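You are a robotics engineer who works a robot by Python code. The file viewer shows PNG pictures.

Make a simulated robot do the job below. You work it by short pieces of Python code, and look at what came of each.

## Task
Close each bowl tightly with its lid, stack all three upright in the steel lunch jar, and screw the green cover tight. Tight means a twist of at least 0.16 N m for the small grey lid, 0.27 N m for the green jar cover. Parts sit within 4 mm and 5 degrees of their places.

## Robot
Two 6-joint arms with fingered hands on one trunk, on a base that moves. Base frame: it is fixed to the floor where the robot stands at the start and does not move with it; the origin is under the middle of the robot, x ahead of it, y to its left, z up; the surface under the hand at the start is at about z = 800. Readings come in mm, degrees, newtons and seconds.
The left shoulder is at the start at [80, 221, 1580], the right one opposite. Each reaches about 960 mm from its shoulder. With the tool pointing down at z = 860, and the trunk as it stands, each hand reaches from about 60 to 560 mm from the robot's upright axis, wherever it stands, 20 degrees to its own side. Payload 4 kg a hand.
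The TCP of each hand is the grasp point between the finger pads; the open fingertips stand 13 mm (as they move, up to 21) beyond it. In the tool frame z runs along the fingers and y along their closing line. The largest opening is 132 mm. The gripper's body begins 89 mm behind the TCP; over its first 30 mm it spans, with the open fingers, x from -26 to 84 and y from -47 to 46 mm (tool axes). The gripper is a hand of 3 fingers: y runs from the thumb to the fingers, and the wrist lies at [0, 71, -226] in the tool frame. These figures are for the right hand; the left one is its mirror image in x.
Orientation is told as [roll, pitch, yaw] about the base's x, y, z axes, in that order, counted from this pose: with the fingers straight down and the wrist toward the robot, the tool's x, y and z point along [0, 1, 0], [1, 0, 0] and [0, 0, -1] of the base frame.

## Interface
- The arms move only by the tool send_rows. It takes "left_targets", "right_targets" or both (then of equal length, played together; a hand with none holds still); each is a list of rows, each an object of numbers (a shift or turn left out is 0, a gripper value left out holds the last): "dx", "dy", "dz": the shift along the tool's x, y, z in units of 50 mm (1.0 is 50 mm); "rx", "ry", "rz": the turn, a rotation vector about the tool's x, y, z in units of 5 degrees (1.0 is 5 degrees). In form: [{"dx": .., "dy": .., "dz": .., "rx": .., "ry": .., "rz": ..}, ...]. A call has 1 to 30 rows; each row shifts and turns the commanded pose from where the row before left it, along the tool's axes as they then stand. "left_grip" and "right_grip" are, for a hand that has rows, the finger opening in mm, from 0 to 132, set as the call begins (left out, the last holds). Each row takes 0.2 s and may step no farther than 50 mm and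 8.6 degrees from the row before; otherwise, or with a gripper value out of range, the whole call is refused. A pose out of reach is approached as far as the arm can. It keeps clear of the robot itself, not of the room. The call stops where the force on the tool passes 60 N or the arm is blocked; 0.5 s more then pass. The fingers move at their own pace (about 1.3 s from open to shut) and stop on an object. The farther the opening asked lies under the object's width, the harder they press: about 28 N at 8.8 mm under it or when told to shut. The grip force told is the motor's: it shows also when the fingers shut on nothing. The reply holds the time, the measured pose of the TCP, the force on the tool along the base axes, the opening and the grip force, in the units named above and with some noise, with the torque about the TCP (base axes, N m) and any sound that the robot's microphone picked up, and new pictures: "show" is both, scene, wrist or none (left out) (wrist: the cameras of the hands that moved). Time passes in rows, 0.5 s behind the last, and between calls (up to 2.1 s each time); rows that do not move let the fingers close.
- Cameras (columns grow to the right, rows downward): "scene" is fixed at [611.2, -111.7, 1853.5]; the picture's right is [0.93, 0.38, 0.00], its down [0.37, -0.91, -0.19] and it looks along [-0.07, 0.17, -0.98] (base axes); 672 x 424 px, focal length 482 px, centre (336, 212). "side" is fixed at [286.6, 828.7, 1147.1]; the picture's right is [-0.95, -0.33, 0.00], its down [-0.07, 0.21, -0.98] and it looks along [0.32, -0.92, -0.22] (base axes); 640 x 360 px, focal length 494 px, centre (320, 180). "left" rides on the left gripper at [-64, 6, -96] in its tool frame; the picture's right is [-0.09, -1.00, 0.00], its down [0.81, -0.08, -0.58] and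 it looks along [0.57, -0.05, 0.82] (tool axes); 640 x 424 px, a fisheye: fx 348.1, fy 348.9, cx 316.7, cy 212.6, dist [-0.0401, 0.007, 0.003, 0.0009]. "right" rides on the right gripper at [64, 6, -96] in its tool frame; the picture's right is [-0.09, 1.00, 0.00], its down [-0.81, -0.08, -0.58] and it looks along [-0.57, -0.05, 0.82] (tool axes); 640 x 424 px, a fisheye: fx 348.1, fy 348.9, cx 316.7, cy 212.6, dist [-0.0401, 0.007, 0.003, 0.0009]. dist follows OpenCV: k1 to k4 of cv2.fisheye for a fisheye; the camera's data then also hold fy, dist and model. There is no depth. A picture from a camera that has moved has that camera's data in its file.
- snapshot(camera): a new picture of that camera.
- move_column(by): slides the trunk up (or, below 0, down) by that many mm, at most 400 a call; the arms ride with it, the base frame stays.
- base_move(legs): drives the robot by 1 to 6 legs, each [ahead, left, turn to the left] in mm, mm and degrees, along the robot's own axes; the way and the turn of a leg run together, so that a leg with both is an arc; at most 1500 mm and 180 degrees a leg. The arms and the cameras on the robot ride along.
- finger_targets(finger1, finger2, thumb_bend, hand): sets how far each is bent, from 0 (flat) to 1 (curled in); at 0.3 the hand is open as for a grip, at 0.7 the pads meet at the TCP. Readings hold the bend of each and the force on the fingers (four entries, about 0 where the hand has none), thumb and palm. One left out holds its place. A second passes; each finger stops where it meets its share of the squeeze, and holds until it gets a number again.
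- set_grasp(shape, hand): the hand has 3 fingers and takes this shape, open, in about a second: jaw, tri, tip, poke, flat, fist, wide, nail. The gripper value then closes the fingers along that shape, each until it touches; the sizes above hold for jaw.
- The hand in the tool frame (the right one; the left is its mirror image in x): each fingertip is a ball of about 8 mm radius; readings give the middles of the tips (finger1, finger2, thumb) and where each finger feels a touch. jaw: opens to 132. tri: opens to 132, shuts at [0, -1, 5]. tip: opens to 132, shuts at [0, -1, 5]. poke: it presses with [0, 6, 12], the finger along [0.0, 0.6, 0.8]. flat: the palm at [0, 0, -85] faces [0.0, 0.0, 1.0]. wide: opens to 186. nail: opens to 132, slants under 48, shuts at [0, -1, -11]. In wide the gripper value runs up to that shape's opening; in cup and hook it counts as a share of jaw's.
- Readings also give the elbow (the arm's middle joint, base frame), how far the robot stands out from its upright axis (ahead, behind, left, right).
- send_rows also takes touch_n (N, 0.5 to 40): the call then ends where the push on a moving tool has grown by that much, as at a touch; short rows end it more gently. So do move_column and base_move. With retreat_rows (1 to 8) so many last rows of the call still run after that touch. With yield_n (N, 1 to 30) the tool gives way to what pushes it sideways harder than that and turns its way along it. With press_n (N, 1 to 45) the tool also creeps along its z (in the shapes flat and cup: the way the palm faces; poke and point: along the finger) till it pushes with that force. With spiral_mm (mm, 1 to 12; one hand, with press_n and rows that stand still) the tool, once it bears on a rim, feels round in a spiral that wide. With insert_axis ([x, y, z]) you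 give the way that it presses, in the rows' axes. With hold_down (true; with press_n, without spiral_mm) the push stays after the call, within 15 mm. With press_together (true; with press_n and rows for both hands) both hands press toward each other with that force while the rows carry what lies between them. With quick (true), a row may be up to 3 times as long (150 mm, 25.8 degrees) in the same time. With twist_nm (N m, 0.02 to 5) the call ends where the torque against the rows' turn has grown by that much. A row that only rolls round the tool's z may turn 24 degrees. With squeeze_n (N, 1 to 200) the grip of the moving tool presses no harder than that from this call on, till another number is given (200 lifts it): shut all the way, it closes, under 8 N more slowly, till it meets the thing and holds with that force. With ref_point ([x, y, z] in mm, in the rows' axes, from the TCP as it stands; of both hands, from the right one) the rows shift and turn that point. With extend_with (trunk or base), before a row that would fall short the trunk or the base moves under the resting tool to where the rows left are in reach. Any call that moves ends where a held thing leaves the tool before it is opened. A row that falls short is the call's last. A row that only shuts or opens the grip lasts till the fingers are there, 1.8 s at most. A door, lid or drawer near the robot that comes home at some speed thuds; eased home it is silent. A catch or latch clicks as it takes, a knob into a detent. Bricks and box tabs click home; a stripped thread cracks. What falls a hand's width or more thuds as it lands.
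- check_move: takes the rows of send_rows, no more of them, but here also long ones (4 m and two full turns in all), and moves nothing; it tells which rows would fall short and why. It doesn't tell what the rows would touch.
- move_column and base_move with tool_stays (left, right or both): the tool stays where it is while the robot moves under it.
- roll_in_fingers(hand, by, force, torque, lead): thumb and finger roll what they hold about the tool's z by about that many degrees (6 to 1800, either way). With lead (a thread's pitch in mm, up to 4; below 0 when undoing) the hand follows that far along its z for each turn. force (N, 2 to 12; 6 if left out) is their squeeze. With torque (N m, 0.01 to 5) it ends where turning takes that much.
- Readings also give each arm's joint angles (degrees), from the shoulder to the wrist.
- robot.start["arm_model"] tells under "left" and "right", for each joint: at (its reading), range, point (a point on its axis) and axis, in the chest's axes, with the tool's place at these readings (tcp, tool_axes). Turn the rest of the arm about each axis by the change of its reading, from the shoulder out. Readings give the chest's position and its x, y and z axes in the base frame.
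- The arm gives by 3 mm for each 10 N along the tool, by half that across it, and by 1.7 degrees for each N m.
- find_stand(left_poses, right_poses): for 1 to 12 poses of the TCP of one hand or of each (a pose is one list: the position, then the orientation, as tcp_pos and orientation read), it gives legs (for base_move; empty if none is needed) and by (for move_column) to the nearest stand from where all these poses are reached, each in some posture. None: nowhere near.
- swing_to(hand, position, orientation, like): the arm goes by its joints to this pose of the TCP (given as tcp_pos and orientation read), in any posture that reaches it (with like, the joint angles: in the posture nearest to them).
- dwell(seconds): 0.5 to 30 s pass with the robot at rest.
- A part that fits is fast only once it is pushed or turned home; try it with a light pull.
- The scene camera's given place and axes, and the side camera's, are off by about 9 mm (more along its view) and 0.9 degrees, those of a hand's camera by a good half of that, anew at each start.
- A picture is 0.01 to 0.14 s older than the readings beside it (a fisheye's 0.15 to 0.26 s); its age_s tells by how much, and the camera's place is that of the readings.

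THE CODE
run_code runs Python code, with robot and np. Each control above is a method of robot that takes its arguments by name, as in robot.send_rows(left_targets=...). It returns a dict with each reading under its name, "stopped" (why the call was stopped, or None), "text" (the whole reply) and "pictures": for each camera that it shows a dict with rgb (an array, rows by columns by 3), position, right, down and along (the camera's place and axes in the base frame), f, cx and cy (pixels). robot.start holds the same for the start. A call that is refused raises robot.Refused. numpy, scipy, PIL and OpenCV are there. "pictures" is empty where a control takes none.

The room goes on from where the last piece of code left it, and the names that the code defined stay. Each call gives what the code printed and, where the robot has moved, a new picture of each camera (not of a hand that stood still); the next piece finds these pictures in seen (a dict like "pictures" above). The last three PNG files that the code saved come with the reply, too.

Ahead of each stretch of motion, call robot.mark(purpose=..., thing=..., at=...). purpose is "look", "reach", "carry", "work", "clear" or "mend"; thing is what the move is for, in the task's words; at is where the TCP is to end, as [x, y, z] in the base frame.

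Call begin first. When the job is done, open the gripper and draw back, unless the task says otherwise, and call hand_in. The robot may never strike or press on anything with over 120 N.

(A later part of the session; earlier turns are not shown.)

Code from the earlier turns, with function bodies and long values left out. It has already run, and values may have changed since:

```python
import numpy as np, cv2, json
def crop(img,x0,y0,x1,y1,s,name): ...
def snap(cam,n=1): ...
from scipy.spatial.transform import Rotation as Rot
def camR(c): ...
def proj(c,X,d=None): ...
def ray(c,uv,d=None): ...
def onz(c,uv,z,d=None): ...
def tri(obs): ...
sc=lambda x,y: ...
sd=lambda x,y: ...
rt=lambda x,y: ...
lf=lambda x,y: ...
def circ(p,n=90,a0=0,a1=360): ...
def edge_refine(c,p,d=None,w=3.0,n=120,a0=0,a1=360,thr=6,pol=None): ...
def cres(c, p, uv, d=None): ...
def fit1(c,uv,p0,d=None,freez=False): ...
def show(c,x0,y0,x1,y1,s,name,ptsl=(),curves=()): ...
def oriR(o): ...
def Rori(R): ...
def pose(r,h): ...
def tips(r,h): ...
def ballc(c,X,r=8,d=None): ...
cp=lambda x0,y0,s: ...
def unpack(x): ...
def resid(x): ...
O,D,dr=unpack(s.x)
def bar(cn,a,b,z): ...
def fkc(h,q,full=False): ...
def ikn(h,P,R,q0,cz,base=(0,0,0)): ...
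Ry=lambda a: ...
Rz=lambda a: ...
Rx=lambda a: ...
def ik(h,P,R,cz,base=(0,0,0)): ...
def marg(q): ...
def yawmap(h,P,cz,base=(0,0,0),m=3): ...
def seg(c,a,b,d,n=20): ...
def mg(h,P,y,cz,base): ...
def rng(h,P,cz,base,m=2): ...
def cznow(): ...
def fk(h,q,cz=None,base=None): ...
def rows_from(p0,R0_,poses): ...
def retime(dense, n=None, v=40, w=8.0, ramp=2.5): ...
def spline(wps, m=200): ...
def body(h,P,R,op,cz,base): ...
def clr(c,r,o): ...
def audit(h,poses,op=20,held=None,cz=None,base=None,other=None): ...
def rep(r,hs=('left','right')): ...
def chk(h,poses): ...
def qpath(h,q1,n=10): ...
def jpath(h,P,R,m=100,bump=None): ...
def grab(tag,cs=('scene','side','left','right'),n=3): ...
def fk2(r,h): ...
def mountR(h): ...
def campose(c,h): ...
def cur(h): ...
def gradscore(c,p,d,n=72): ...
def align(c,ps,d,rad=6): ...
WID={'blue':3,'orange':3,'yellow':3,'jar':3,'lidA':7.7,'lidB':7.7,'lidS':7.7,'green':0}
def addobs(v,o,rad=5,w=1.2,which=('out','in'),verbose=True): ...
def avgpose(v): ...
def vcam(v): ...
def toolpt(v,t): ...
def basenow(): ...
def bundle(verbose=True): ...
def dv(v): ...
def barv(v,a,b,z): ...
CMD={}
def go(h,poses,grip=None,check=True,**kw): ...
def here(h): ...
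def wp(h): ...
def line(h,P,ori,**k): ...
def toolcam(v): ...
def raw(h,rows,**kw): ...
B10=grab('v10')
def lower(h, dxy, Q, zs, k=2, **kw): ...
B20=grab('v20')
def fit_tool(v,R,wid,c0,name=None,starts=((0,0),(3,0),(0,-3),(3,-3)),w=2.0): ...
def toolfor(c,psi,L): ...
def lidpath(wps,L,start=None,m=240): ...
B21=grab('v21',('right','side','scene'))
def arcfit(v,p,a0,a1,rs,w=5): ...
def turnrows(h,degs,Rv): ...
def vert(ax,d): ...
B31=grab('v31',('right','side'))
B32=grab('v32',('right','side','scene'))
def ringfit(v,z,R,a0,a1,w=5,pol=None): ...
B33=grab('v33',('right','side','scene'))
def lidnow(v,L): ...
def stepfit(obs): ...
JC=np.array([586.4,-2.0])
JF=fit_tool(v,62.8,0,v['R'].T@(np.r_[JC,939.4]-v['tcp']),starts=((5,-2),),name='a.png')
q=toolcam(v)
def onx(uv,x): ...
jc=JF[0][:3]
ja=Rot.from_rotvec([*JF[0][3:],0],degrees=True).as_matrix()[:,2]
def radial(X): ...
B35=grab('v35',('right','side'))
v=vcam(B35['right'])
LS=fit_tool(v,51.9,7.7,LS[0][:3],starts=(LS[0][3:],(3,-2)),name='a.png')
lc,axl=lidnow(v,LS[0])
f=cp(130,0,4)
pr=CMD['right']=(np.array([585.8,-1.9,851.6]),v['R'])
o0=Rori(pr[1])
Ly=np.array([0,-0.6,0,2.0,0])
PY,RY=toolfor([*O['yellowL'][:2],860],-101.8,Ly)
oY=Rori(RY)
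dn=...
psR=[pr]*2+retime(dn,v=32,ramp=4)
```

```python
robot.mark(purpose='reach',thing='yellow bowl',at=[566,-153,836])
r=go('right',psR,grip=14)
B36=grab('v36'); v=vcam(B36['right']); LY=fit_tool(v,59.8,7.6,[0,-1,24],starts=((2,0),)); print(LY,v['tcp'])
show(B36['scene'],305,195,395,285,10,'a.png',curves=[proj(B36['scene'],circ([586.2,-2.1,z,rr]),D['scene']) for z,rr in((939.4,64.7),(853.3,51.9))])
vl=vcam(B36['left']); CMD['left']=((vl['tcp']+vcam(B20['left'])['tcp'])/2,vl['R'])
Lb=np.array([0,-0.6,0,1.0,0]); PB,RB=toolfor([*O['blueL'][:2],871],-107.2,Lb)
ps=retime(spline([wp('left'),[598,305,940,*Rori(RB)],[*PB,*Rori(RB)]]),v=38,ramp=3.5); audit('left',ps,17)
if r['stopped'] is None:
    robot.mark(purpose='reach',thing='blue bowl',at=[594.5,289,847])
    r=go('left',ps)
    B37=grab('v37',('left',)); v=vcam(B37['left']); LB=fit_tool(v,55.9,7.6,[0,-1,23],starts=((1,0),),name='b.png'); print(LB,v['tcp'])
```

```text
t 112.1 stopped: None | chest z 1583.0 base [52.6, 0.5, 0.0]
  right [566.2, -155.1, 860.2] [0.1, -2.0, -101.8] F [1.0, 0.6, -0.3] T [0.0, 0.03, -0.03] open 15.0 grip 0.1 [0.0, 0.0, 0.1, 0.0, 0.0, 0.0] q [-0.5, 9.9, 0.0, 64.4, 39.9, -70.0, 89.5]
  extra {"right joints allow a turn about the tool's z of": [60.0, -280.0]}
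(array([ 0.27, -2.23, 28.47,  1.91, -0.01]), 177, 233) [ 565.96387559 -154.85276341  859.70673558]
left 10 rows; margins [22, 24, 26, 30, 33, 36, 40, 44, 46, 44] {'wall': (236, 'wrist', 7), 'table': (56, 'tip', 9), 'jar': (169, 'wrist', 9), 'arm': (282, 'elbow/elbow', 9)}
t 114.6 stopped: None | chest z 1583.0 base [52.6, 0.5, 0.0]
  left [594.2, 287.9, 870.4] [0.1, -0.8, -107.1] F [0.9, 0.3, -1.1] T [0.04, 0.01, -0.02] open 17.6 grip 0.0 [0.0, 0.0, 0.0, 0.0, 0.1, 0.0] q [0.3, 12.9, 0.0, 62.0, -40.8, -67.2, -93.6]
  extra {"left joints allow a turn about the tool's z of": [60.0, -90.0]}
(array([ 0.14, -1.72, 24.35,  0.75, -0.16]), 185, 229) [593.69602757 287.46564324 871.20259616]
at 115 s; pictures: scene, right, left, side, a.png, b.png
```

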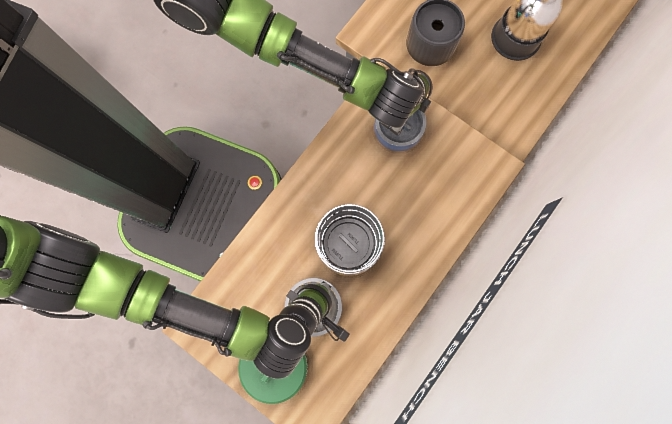

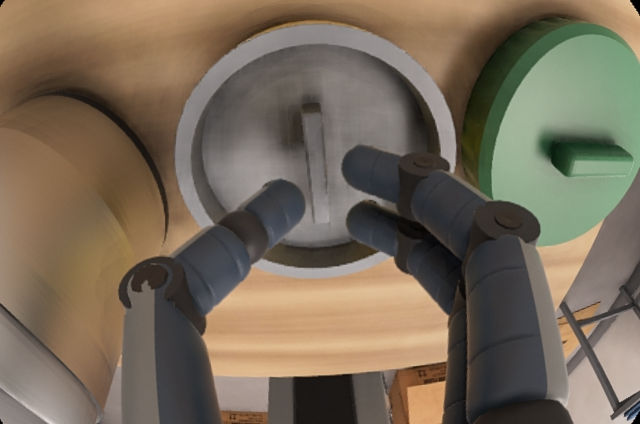

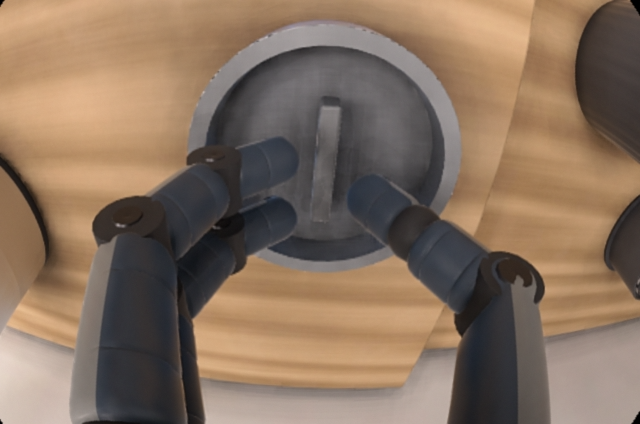

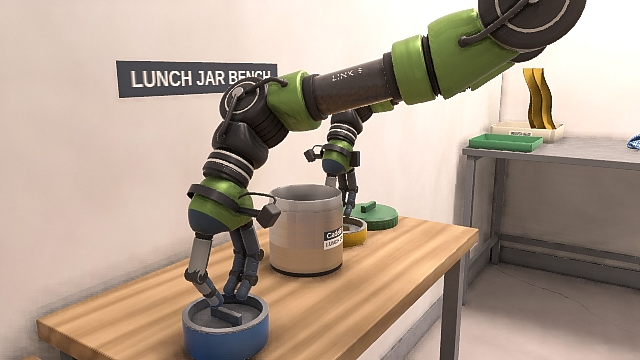

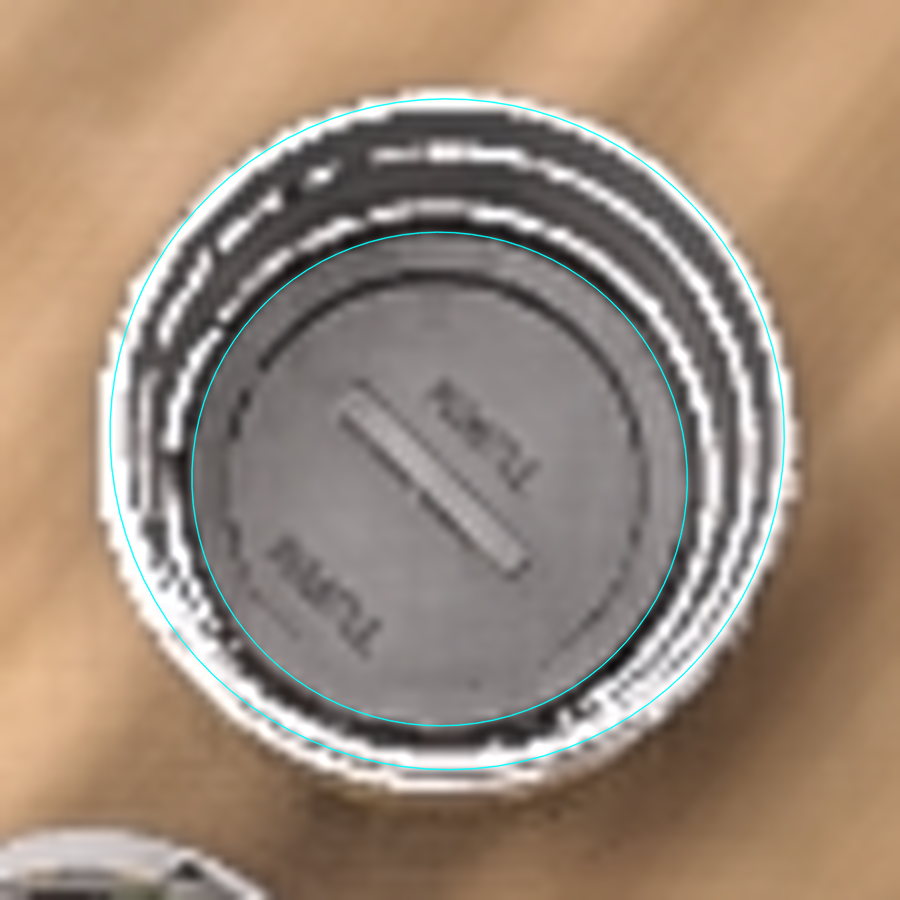

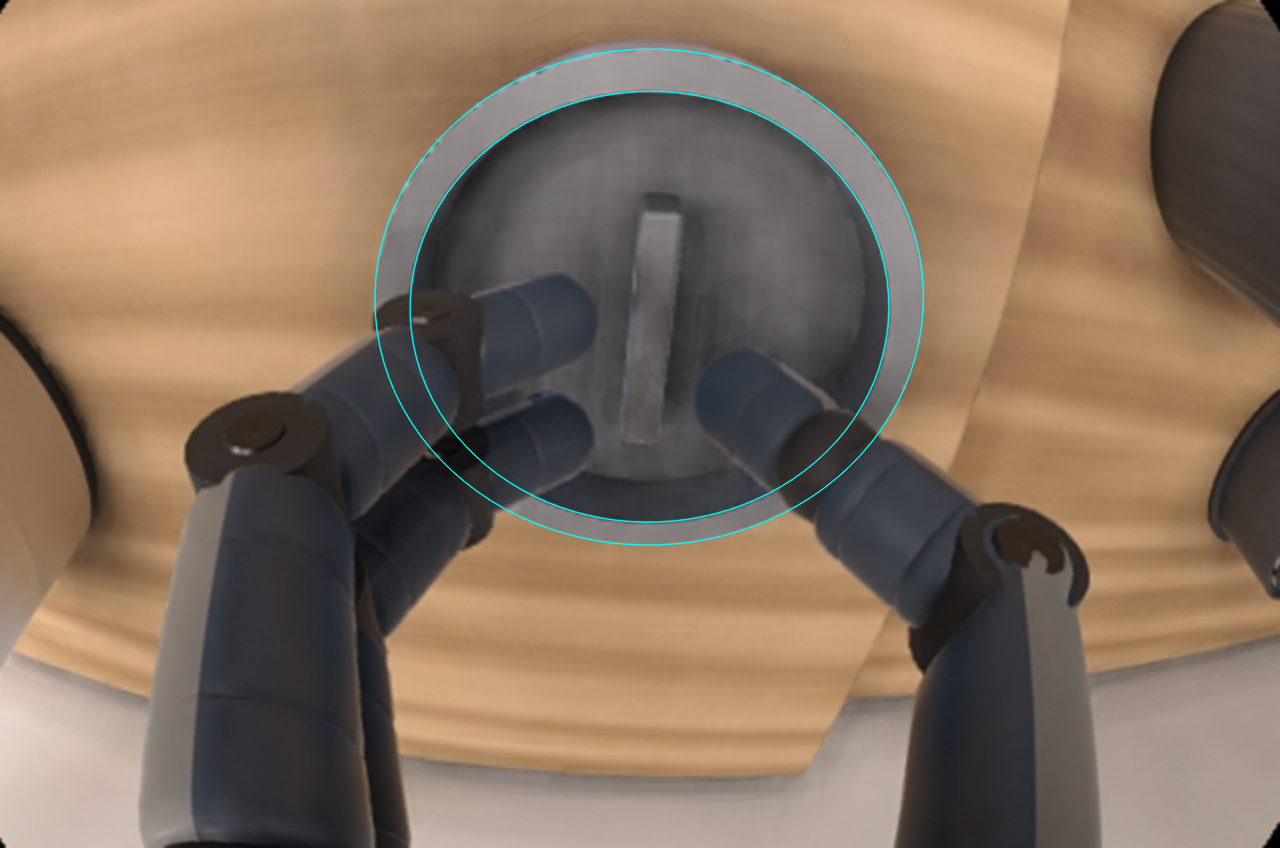

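```python
r=lower('left',[-0.5,-0.8],[0,0,0],[6,7,5,2]+[1.3]*7,touch_n=3)
assert r['stopped'] and r.get('left_touch')
r=raw('left',[dict(dz=0.0)]*2,grip=0)
B38=grab('v38',('left',)); v=vcam(B38['left']); LB=fit_tool(v,55.9,7.6,[0,0,-1],starts=((1,0),)); print(LB,v['tcp'])
CMD['left']=(v['tcp'],v['R']); c0=lidnow(v,LB[0])[0]
Lx=LB[0]+[0,0,0,1.0,0]
dn=lidpath([[*c0,-107.2],[c0[0],c0[1]-2,885,-108],[593,215,975,-118],[590,100,1004,-132],[JC[0],JC[1],1000,-140]],Lx,CMD['left'])
ps=retime(dn,v=30,w=7,ramp=4); audit('left',ps,10,held=(56,47))
for y in(-120,-140,-150): audit('left',[toolfor([*JC,z],y,Lx) for z in range(1000,880,-20)],10)
print(robot.check_move(left_targets=rows_from(*CMD['left'],ps+[toolfor([*JC,895],-140,Lx)]))['text'])
```

```text
t 117.3 stopped: stopped in row 11 (left hand): the force on the tool changed by as much as was asked; the commanded pose now lies on the row's line, as far along as the tool got | chest z 1582.9 base [52.6, 0.5, 0.0]
  left [593.9, 288.3, 847.4] [0.1, -0.7, -107.1] F [-1.2, -0.3, 1.5] T [0.02, -0.02, 0.02] open 16.9 grip 0.1 [0.0, 0.0, 0.0, 0.1, 2.2, 0.0] q [0.4, 15.0, 0.0, 54.6, -42.4, -63.3, -89.8]
  extra {'left_touch': [None, None, [-0.9, -19.5, 15.4]], "left joints allow a turn about the tool's z of": [60.0, -60.0], 'stopped in row 11 (left hand)': "the force on the tool changed by as much as was asked; the commanded pose now lies on the row's line, as far along as the tool got"}
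t 118.5 stopped: None | chest z 1582.9 base [52.6, 0.5, 0.0]
  left [593.4, 288.6, 846.5] [0.1, -0.8, -107.1] F [1.1, 0.2, 0.3] T [-0.06, 0.02, 0.02] open 4.6 grip 27.3 [12.6, 12.0, 0.0, 0.0, 24.6, 0.0] q [0.5, 15.0, 0.0, 54.5, -42.4, -63.1, -89.8]
  extra {'left_mean force': [-0.04, 0.34, 1.68], 'left_touch': [[-12.0, 4.9, 5.6], [11.0, 4.9, 5.5], [0.5, -2.8, 3.0]], 'right_mean force': [-0.16, 0.02, -0.11], "left joints allow a turn about the tool's z of": [60.0, -60.0]}
(array([ 0.38,  0.42, -0.56,  0.74, -0.16]), 186, 231) [594.17640638 288.01010846 846.54816767]
left 16 rows; margins [39, 44, 45, 42, 38, 36, 34, 32, 31, 31, 31, 31, 31, 31, 31, 31] {'wall': (170, 'held', 15), 'table': (39, 'tip', 0), 'jar': (46, 'tip', 15), 'arm': (80, 'knuckle/body', 15), 'held-jar': (14, 'held', 15)}
left 6 rows; margins [20, 23, 26, 29, 32, 34] {'wall': (182, 'body', 5), 'table': (84, 'tip', 5), 'jar': (-54, 'tip', 5), 'arm': (45, 'wrist/wrist', 5)}
left 6 rows; margins [31, 34, 37, 40, 43, 41] {'wall': (182, 'body', 0), 'table': (84, 'tip', 5), 'jar': (-54, 'tip', 5), 'arm': (59, 'wrist/wrist', 5)}
left 6 rows; margins [37, 39, 42, 45, 48, 44] {'wall': (182, 'body', 0), 'table': (84, 'tip', 5), 'jar': (-54, 'tip', 5), 'arm': (69, 'wrist/wrist', 5)}
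every row is in reach
left fingertips at the last pose, as now bent (base frame): [[571.0, 2.0, 890.0], [586.0, -16.0, 890.0], [593.0, 5.0, 891.0]]
at 119 s; pictures: scene, left, side
```

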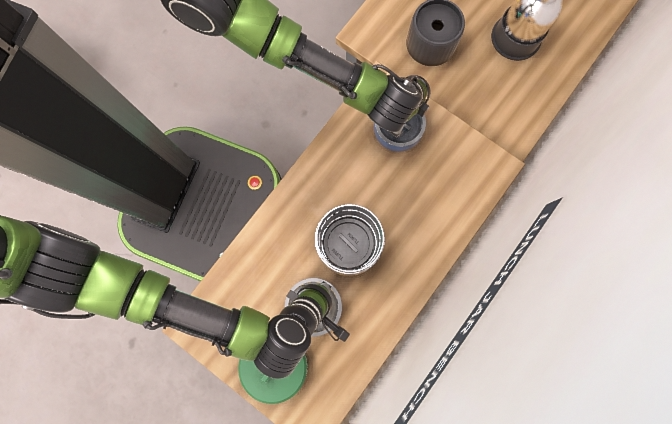

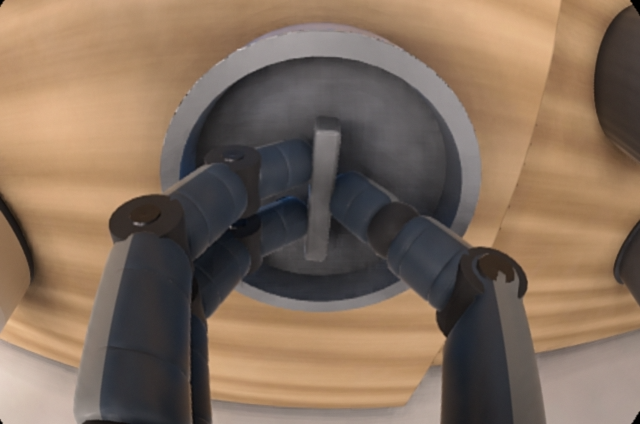

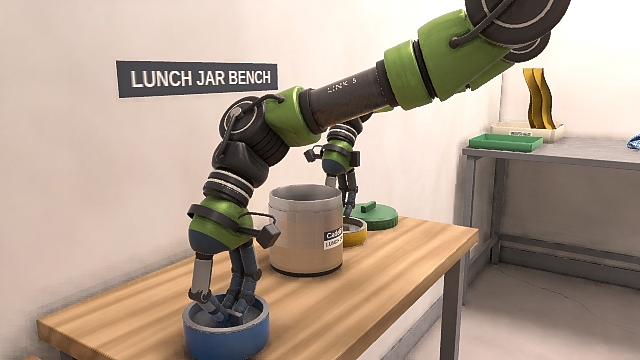

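```python
robot.mark(purpose='carry',thing='blue bowl',at=[586,-2,899])
r=go('left',ps)
B39=grab('v39',('left','side')); v=vcam(B39['left']); LB=fit_tool(v,55.9,7.6,Lx[:3],starts=(Lx[3:],(5,0))); print(LB,v['tcp'],ps[-1][0])
lc,axl=lidnow(v,LB[0]); print(lc,axl,'bottom',lc+47*axl)
c,n_,es=arcfit(v,np.r_[JC,939.5,0],130-55,130+55,[62.8],w=4); print('jar arc',c,n_)
show(B39['side'],250,130,370,230,10,'a.png',curves=[proj(B39['side'],circ(O['jar']),D['side']),proj(B39['side'],circ([*lc,55.9]),D['side'])])
show(v,130,0,510,160,4,'b.png',es,curves=[proj(v,circ([*JC,939.5,rr]),D['left']) for rr in(62.8,65.3)])
```

```text
t 122.6 stopped: None | chest z 1581.5 base [52.6, 0.5, 0.0]
  left [586.5, -0.6, 999.6] [0.0, -1.7, -139.8] F [0.0, -0.2, -1.2] T [-0.02, 0.0, 0.01] open 4.6 grip 27.6 [13.1, 13.2, 0.0, 0.1, 27.6, 0.1] q [-32.9, 15.8, 0.0, 80.2, -36.6, -84.3, -107.0]
  extra {'left_touch': [[-12.3, 5.5, 5.5], [11.3, 5.1, 4.3], [0.0, -3.0, 4.1]], "left joints allow a turn about the tool's z of": [60.0, -60.0]}
(array([ 0.42,  0.99, -1.34,  3.19,  0.13]), 189, 235) [ 587.12861171   -1.01053759 1000.03809519] [586.46531042  -1.45120956 999.42644651]
[ 586.67337563   -1.94338472 1001.40727609] [ 0.02112932  0.01469949 -0.99966868] bottom [587.66645359  -1.25250862 954.42284797]
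jar arc [587.07463861  -2.71390203] 59
at 123 s; pictures: scene, left, side, a.png, b.png
```

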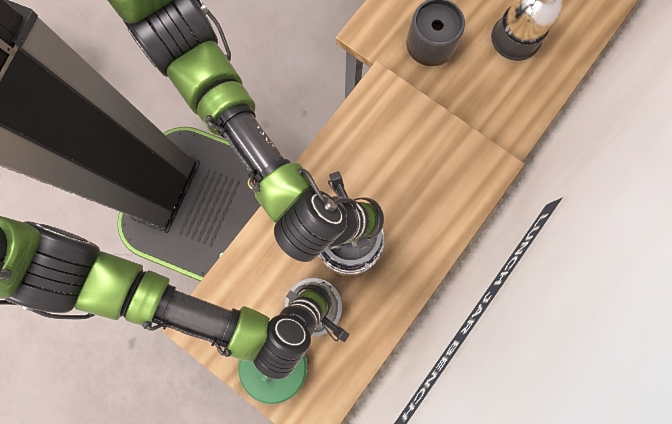

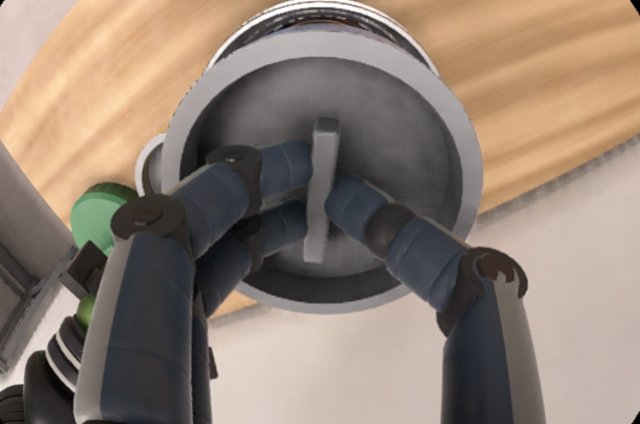

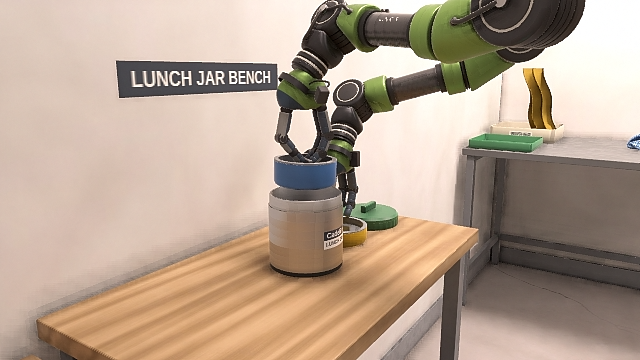

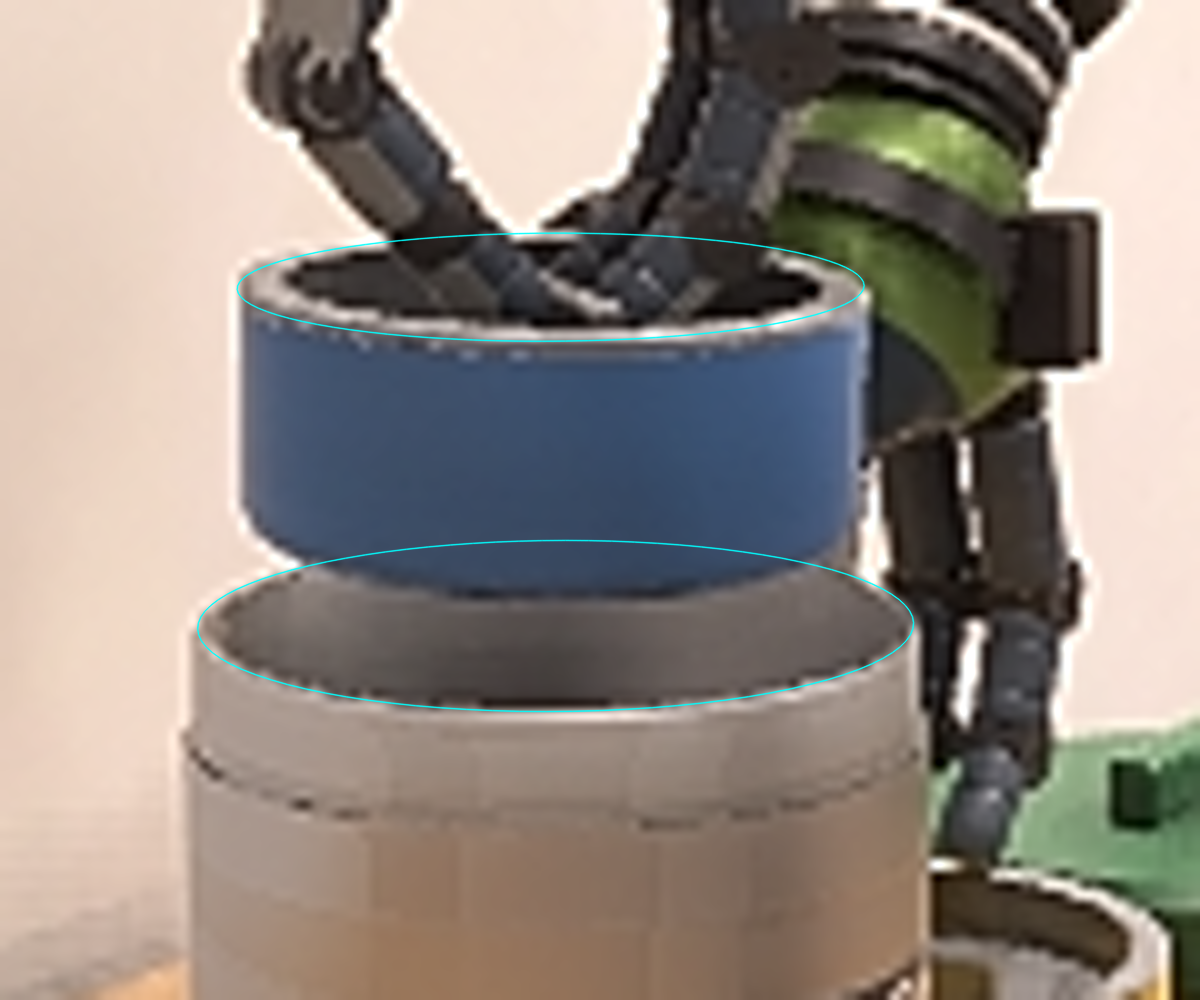

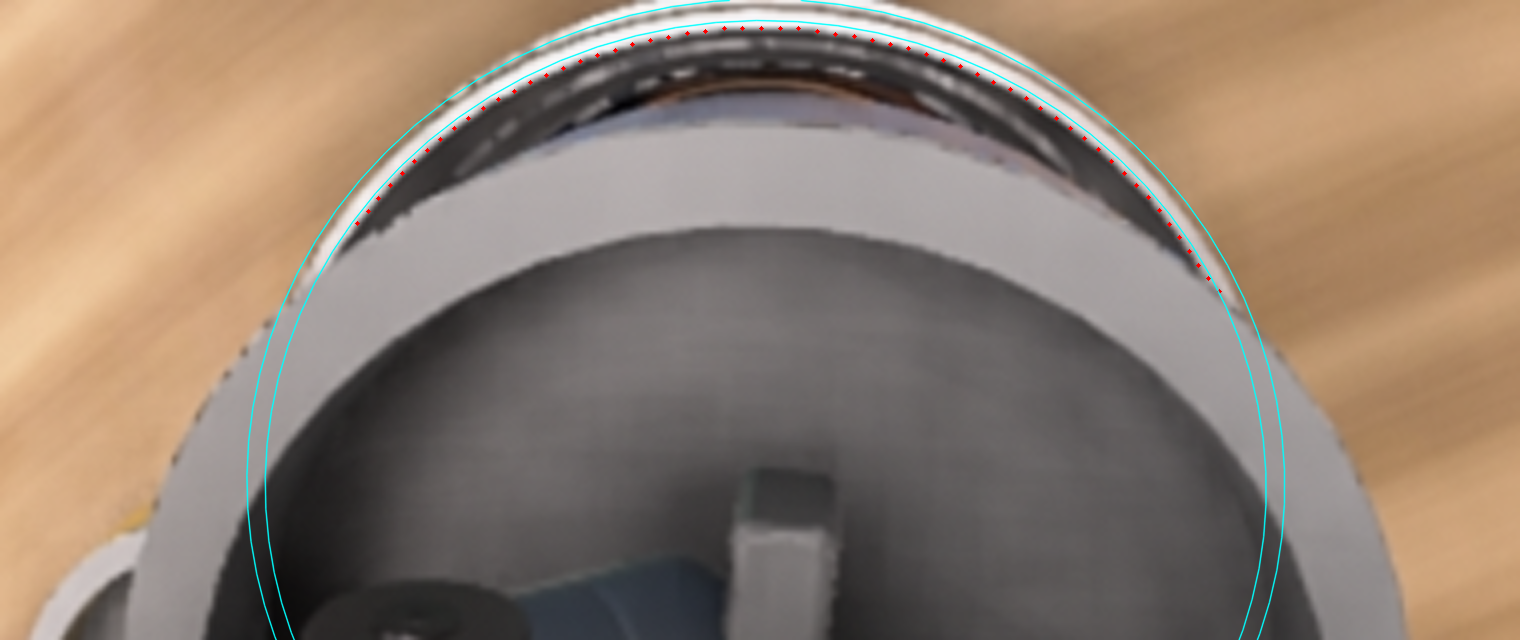

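```python
dt=v['R'].T@np.array([-0.6,-0.8,0])
r=lower('left',dt[:2],[-0.8,0,0],[4,8,11,11,8,5],k=3)
r=lower('left',[0,0],[0,0,0],[4]+[5]*8+[3]+[2]*7,touch_n=3)
B40=grab('v40',('left',)); v=vcam(B40['left']); LB=fit_tool(v,55.9,7.6,LB[0][:3],starts=(LB[0][3:],)); print(LB,v['tcp'])
lc,axl=lidnow(v,LB[0]); print(lc,axl,'bottom',lc+47*axl)
JF=fit_tool(v,62.8,0,v['R'].T@(np.r_[JC,939.4]-v['tcp']),starts=((2.5,0),),name='a.png'); print(JF,lidnow(v,JF[0]))
```

```text
t 124.2 stopped: None | chest z 1581.5 base [52.6, 0.5, 0.0]
  left [584.8, -0.4, 953.8] [0.1, -2.5, -139.8] F [-0.6, -0.3, -1.4] T [0.01, 0.01, -0.02] open 4.6 grip 28.0 [13.1, 13.4, 0.1, 0.0, 27.5, 0.0] q [-32.6, 16.2, 0.0, 71.9, -36.6, -77.8, -102.4]
  extra {'left_touch': [[-12.1, 4.4, 5.1], [11.0, 4.8, 3.9], [-0.1, -3.1, 3.8]], "left joints allow a turn about the tool's z of": [60.0, -290.0]}
t 127.9 stopped: stopped in row 16 (left hand): the force on the tool changed by as much as was asked; the commanded pose now lies on the row's line, as far along as the tool got | chest z 1581.4 base [52.6, 0.5, 0.0]
  left [585.6, -1.0, 899.0] [0.1, -2.5, -139.8] F [0.2, 0.2, -0.6] T [0.0, 0.04, -0.01] open 4.8 grip 28.3 [13.3, 14.0, 0.1, 0.0, 29.5, 0.0] q [-32.6, 18.7, 0.0, 59.1, -38.4, -69.6, -95.9]
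  extra {'left_touch': [[-12.1, 4.9, 4.4], [10.8, 4.4, 4.3], [0.0, -3.6, 3.1]], "left joints allow a turn about the tool's z of": [60.0, -60.0], 'stopped in row 16 (left hand)': "the force on the tool changed by as much as was asked; the commanded pose now lies on the row's line, as far along as the tool got"}
(array([ 0.58,  0.55, -1.1 ,  2.37,  0.27]), 130, 197) [586.34225339  -1.72132986 899.06192791]
[586.33034442  -2.48570521 900.18642269] [ 0.00374374 -0.00712305 -0.99996762] bottom [586.5063001   -2.82048856 853.18794442]
(array([  1.32,   2.29, -40.05,   2.46,  -0.19]), 103, 118) (array([586.68243563,  -2.99630533, 939.17735778]), array([-0.0002325 ,  0.00002357, -0.99999997]))
at 128 s; pictures: scene, left, side, a.png
```

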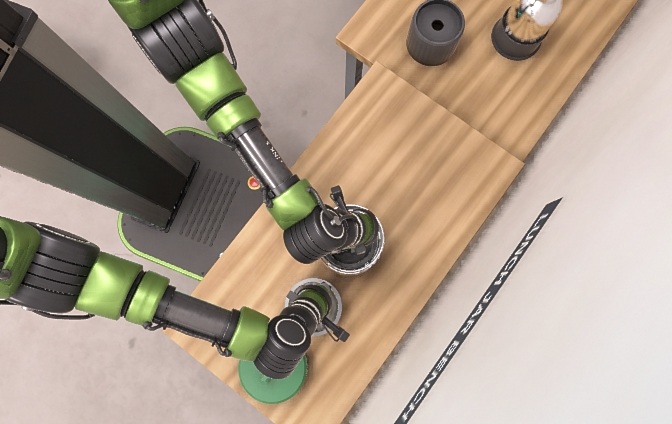

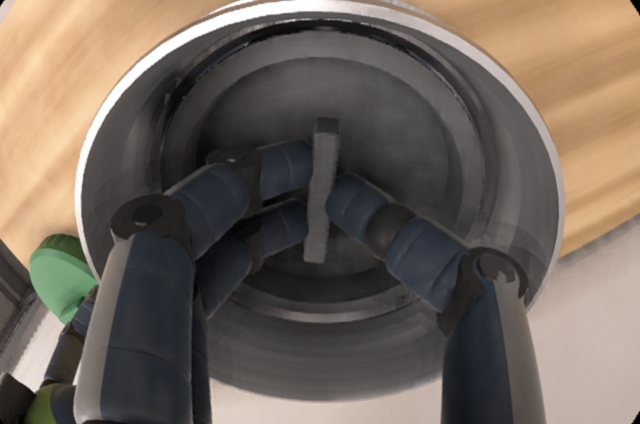

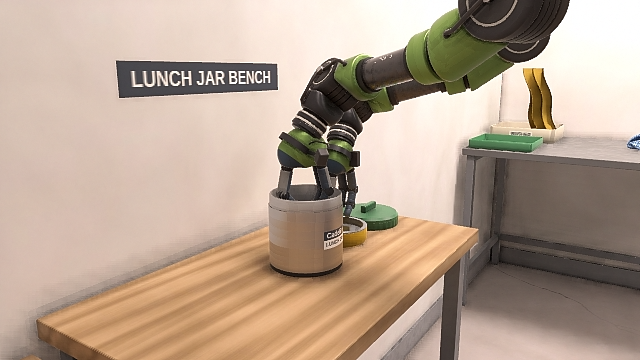

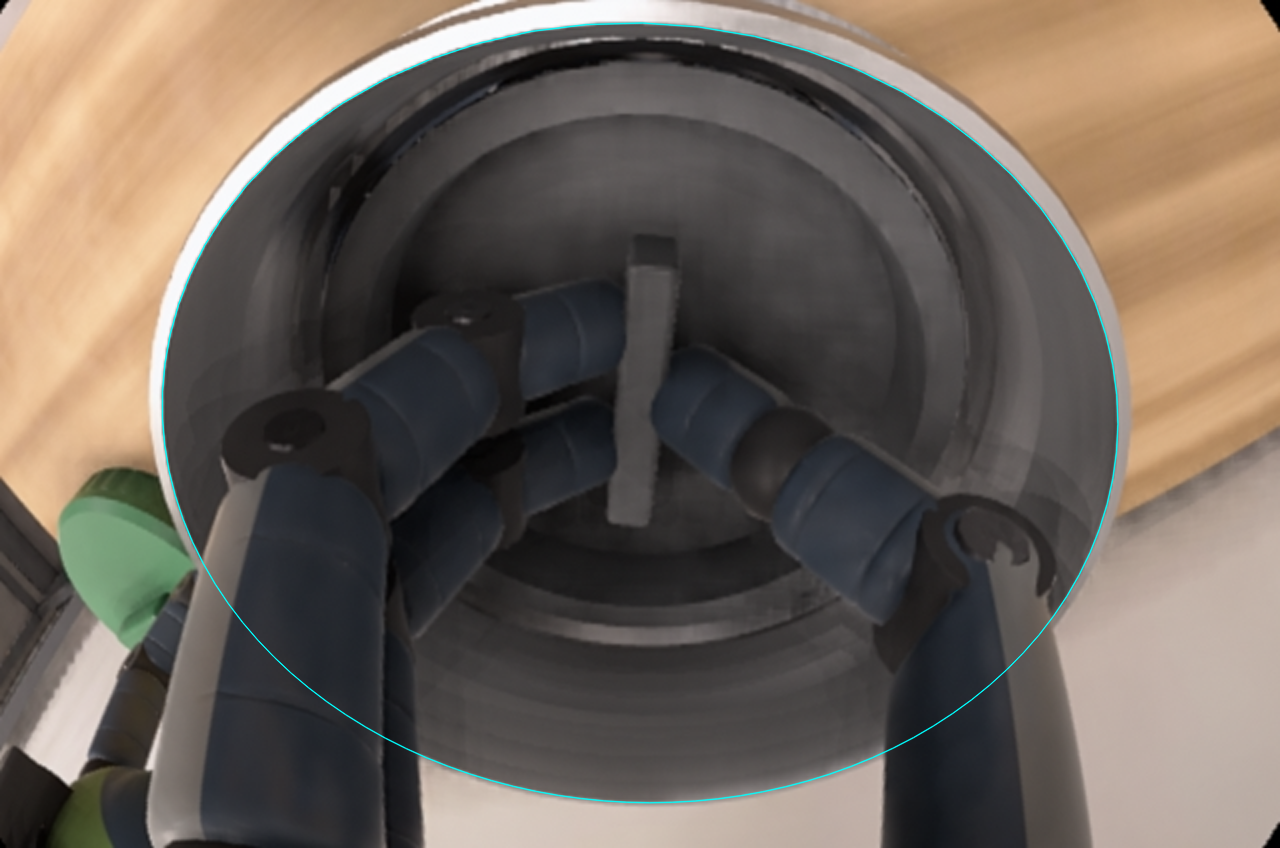

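```python
pl=CMD['left']=(np.array([585.9,-1.3,899.1]),v['R']); o0=Rori(pl[1])
dn=spline([[*pl[0],*o0],[586,-1.3,945,*o0],[586,20,982,*o0],[592,160,1010,0,-1,-131],[600,330,1020,0,0,-122]])
ps=[pl]*2+retime(dn,v=38,ramp=4); audit('left',ps[5:],15)
robot.mark(purpose='clear',thing='blue bowl',at=[600,330,1020])
r=go('left',ps,grip=15)
B41=grab('v41',('right','scene')); v=vcam(B41['right']); LY=fit_tool(v,59.8,7.6,[0,-2,27],starts=((2,0),)); print(LY,v['tcp'])
show(B41['scene'],305,195,395,285,10,'a.png',curves=[proj(B41['scene'],circ([586.2,-2.1,z,rr]),D['scene']) for z,rr in((939.4,64.7),(900,55.9))])
d=v['R']@LY[0][:3]; want=v['R']@np.array([0,-0.3,0]); dt=v['R'].T@np.r_[(d-want)[:2],0]; print(dt,d)
robot.mark(purpose='reach',thing='yellow bowl',at=[566,-153,836])
drop=-d[2]
r=lower('right',dt[:2],[0,0,0],[(drop-6)*k for k in(.25,.3,.28,.17)]+[1.3]*9,touch_n=3)
v=vcam(grab('v42',('right',))['right']); LY=fit_tool(v,59.8,7.6,[0,0,0],starts=((2,0),)); print(LY,v['tcp'])
```

```text
left 11 rows; margins [34, 33, 32, 32, 33, 34, 35, 36, 37, 38, 39] {'wall': (188, 'body', 0), 'table': (167, 'tip', 0), 'jar': (29, 'tip', 0), 'arm': (95, 'knuckle/body', 0)}
t 132.9 stopped: None | chest z 1582.5 base [52.6, 0.5, 0.0]
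  left [601.4, 330.7, 1018.5] [0.0, -0.4, -122.1] F [-0.9, 0.2, 0.0] T [0.0, 0.05, -0.03] open 15.2 grip 0.1 [0.0, 0.0, 0.0, 0.0, 0.0, 0.1] q [6.5, 8.4, 0.0, 93.0, -31.0, -76.1, -127.9]
  extra {"left joints allow a turn about the tool's z of": [30.0, -70.0]}
(array([-0.13, -2.21, 24.96,  1.9 , -0.1 ]), 183, 227) [ 564.9233808  -154.70782354  859.89020384]
[-0.09197211 -1.04957453 -0.03626854] [  0.18494315   1.34045336 -25.02142244]
t 135.8 stopped: stopped in row 12 (right hand): the force on the tool changed by as much as was asked; the commanded pose now lies on the row's line, as far along as the tool got | chest z 1582.4 base [52.6, 0.5, 0.0]
  right [567.0, -154.6, 834.9] [0.2, -2.0, -101.8] F [-0.9, 0.4, 2.1] T [0.03, 0.04, 0.05] open 14.4 grip 0.1 [0.0, 0.0, 0.0, 0.1, 1.5, 0.0] q [-0.6, 12.1, 0.0, 56.8, 41.4, -65.8, 85.8]
  extra {'right_touch': [None, None, [-0.9, -16.9, 15.0]], "right joints allow a turn about the tool's z of": [60.0, -70.0], 'stopped in row 12 (right hand)': "the force on the tool changed by as much as was asked; the commanded pose now lies on the row's line, as far along as the tool got"}
(array([-0.51, -0.22, -0.29,  1.94, -0.06]), 179, 239) [ 566.09410507 -153.52428849  835.29051096]
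at 136 s; pictures: scene, right, left, side, a.png
```

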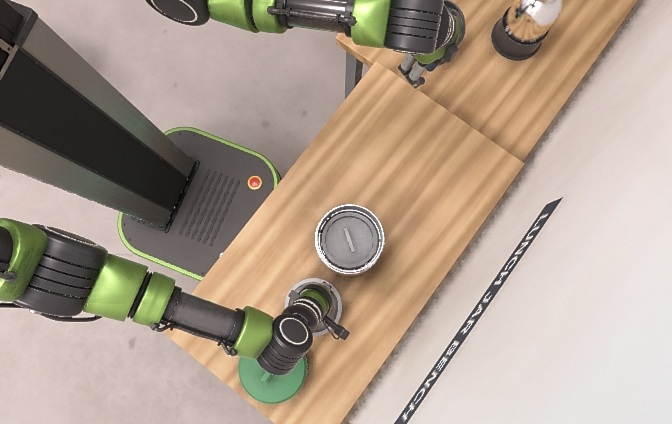

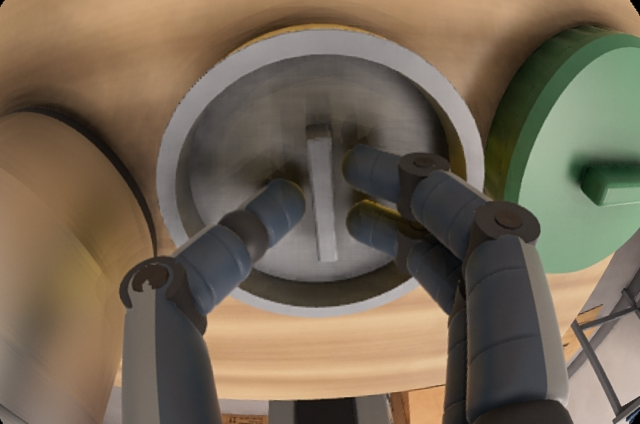

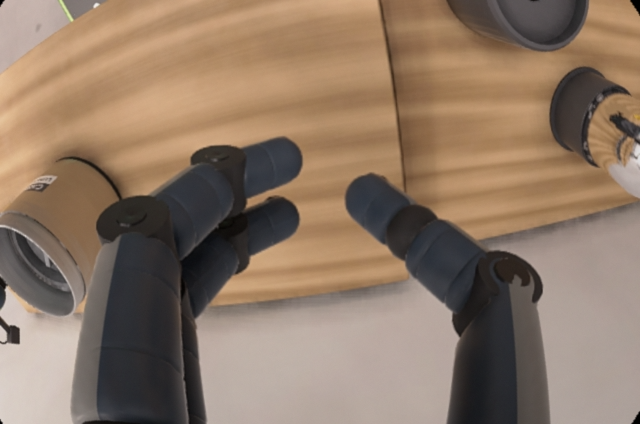

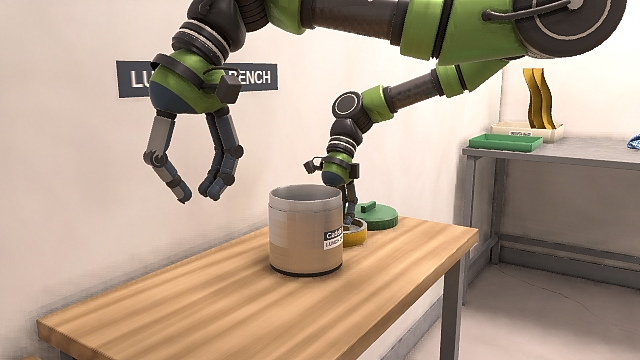

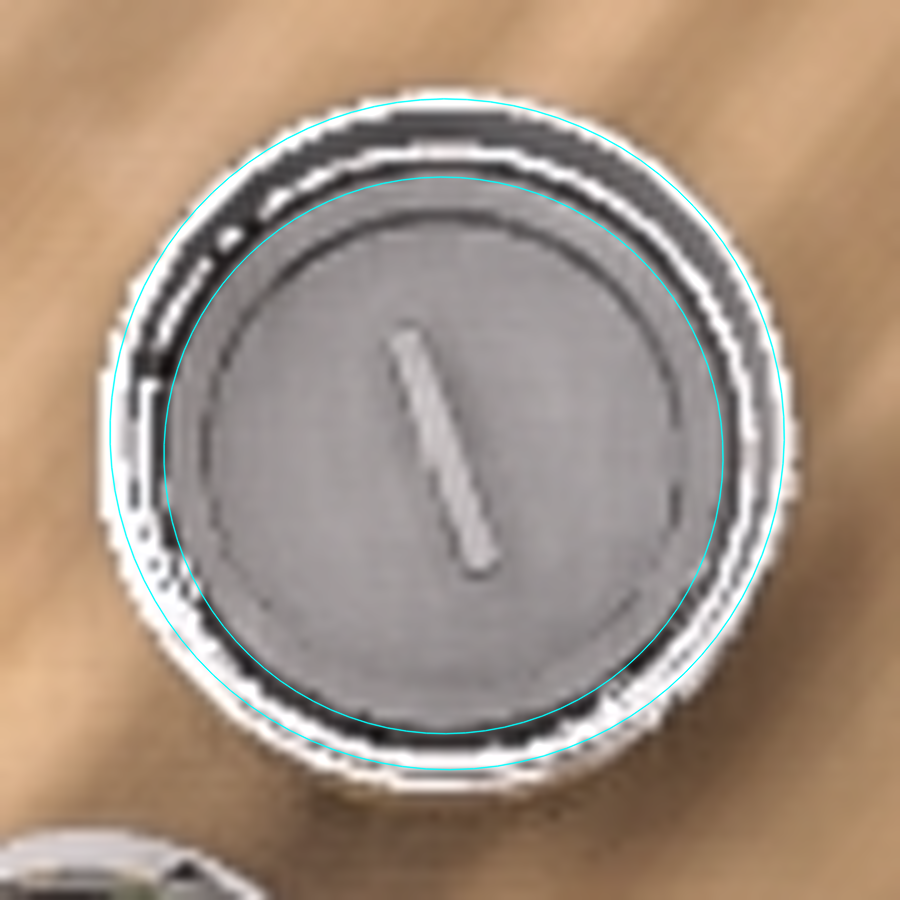

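```python
r=raw('right',[dict(dz=0.0)]*2,grip=0)
v=vcam(grab('v43',('right',))['right']); LY=fit_tool(v,59.8,7.6,[0,0,-1],starts=((2,0),)); print(LY,v['tcp'])
assert r['right_grasp_force']>20 and r['right_opening']>3
CMD['right']=(np.array([566.2,-153.8,835.3]),v['R']); c0=lidnow(v,LY[0])[0]
Lx=LY[0]+[0,0,0,2.0,0]
dn=lidpath([[*c0,-101.8],[566,-157,900,-101.8],[568,-147,968,-102],[577,-85,996,-104],[JC[0]-0.5,JC[1],987,-106]],Lx,CMD['right'])
ps=retime(dn,v=27,w=7,ramp=4); audit('right',ps,10,held=(60,36))
robot.mark(purpose='carry',thing='yellow bowl',at=[586,-2,935])
r=go('right',ps)
B44=grab('v44',('right','side','left')); v=vcam(B44['right']); LY=fit_tool(v,59.8,7.6,Lx[:3],starts=(Lx[3:],(6,0))); print(LY,v['tcp'],ps[-1][0])
lc,axl=lidnow(v,LY[0]); print(lc,axl,'bottom',lc+35*axl)
c,n_,es=arcfit(v,np.r_[JC,939.5,0],-16-45,-16+45,[62.8],w=4); print('jar arc',c,n_)
show(B44['side'],250,130,370,230,10,'a.png',curves=[proj(B44['side'],circ(O['jar']),D['side']),proj(B44['side'],circ([*lc,59.8]),D['side'])])
show(v,130,0,510,160,4,'b.png',es,curves=[proj(v,circ([*JC,939.5,rr]),D['right']) for rr in(62.8,65.3)])
```

```text
t 137.0 stopped: None | chest z 1582.4 base [52.6, 0.5, 0.0]
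  right [565.9, -154.8, 835.2] [0.0, -2.0, -101.9] F [0.5, 0.6, -0.8] T [-0.05, 0.02, -0.04] open 5.5 grip 27.9 [13.3, 13.6, 0.0, 0.0, 26.8, 0.0] q [-0.7, 12.1, 0.0, 56.7, 41.3, -65.7, 85.8]
  extra {'left_mean force': [-0.02, -0.15, 0.22], 'right_mean force': [-0.13, -0.18, 1.29], 'right_touch': [[12.5, 4.6, 4.1], [-11.8, 4.4, 4.2], [-0.4, -3.0, 3.0]], "right joints allow a turn about the tool's z of": [60.0, -70.0]}
(array([-0.46,  1.01, -1.1 ,  2.24, -0.1 ]), 180, 244) [ 565.4419055  -153.52009582  835.56861894]
right 14 rows; margins [41, 45, 43, 39, 35, 32, 30, 31, 32, 34, 37, 39, 41, 41] {'wall': (121, 'cam', 4), 'table': (26, 'tip', 0), 'jar': (31, 'knuckle', 0), 'arm': (195, 'body/wrist', 13), 'held-jar': (5, 'held', 6)}
t 140.3 stopped: None | chest z 1581.5 base [52.6, 0.5, 0.0]
  right [585.6, -0.8, 984.4] [0.0, -4.4, -105.9] F [0.6, 1.1, -1.0] T [-0.03, 0.0, 0.01] open 5.5 grip 28.2 [13.6, 13.4, 0.0, 0.0, 27.7, 0.0] q [-21.0, 13.6, 0.0, 81.2, 29.0, -73.5, 123.7]
  extra {'right_touch': [[11.8, 3.7, 3.4], [-11.1, 5.7, 4.4], [0.3, -2.6, 4.5]], "right joints allow a turn about the tool's z of": [40.0, -80.0]}
(array([-0.34,  1.2 , -1.24,  3.95,  0.06]), 184, 228) [585.34664106  -0.44508213 985.09369781] [586.59930917  -1.23727132 985.82914064]
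[584.72064297  -1.41208191 986.42269661] [-0.00171183 -0.00807583 -0.99996592] bottom [584.66072895  -1.69473581 951.42388924]
jar arc [585.46699907  -0.25632553] 58
at 140 s; pictures: scene, right, side, a.png, b.png
```

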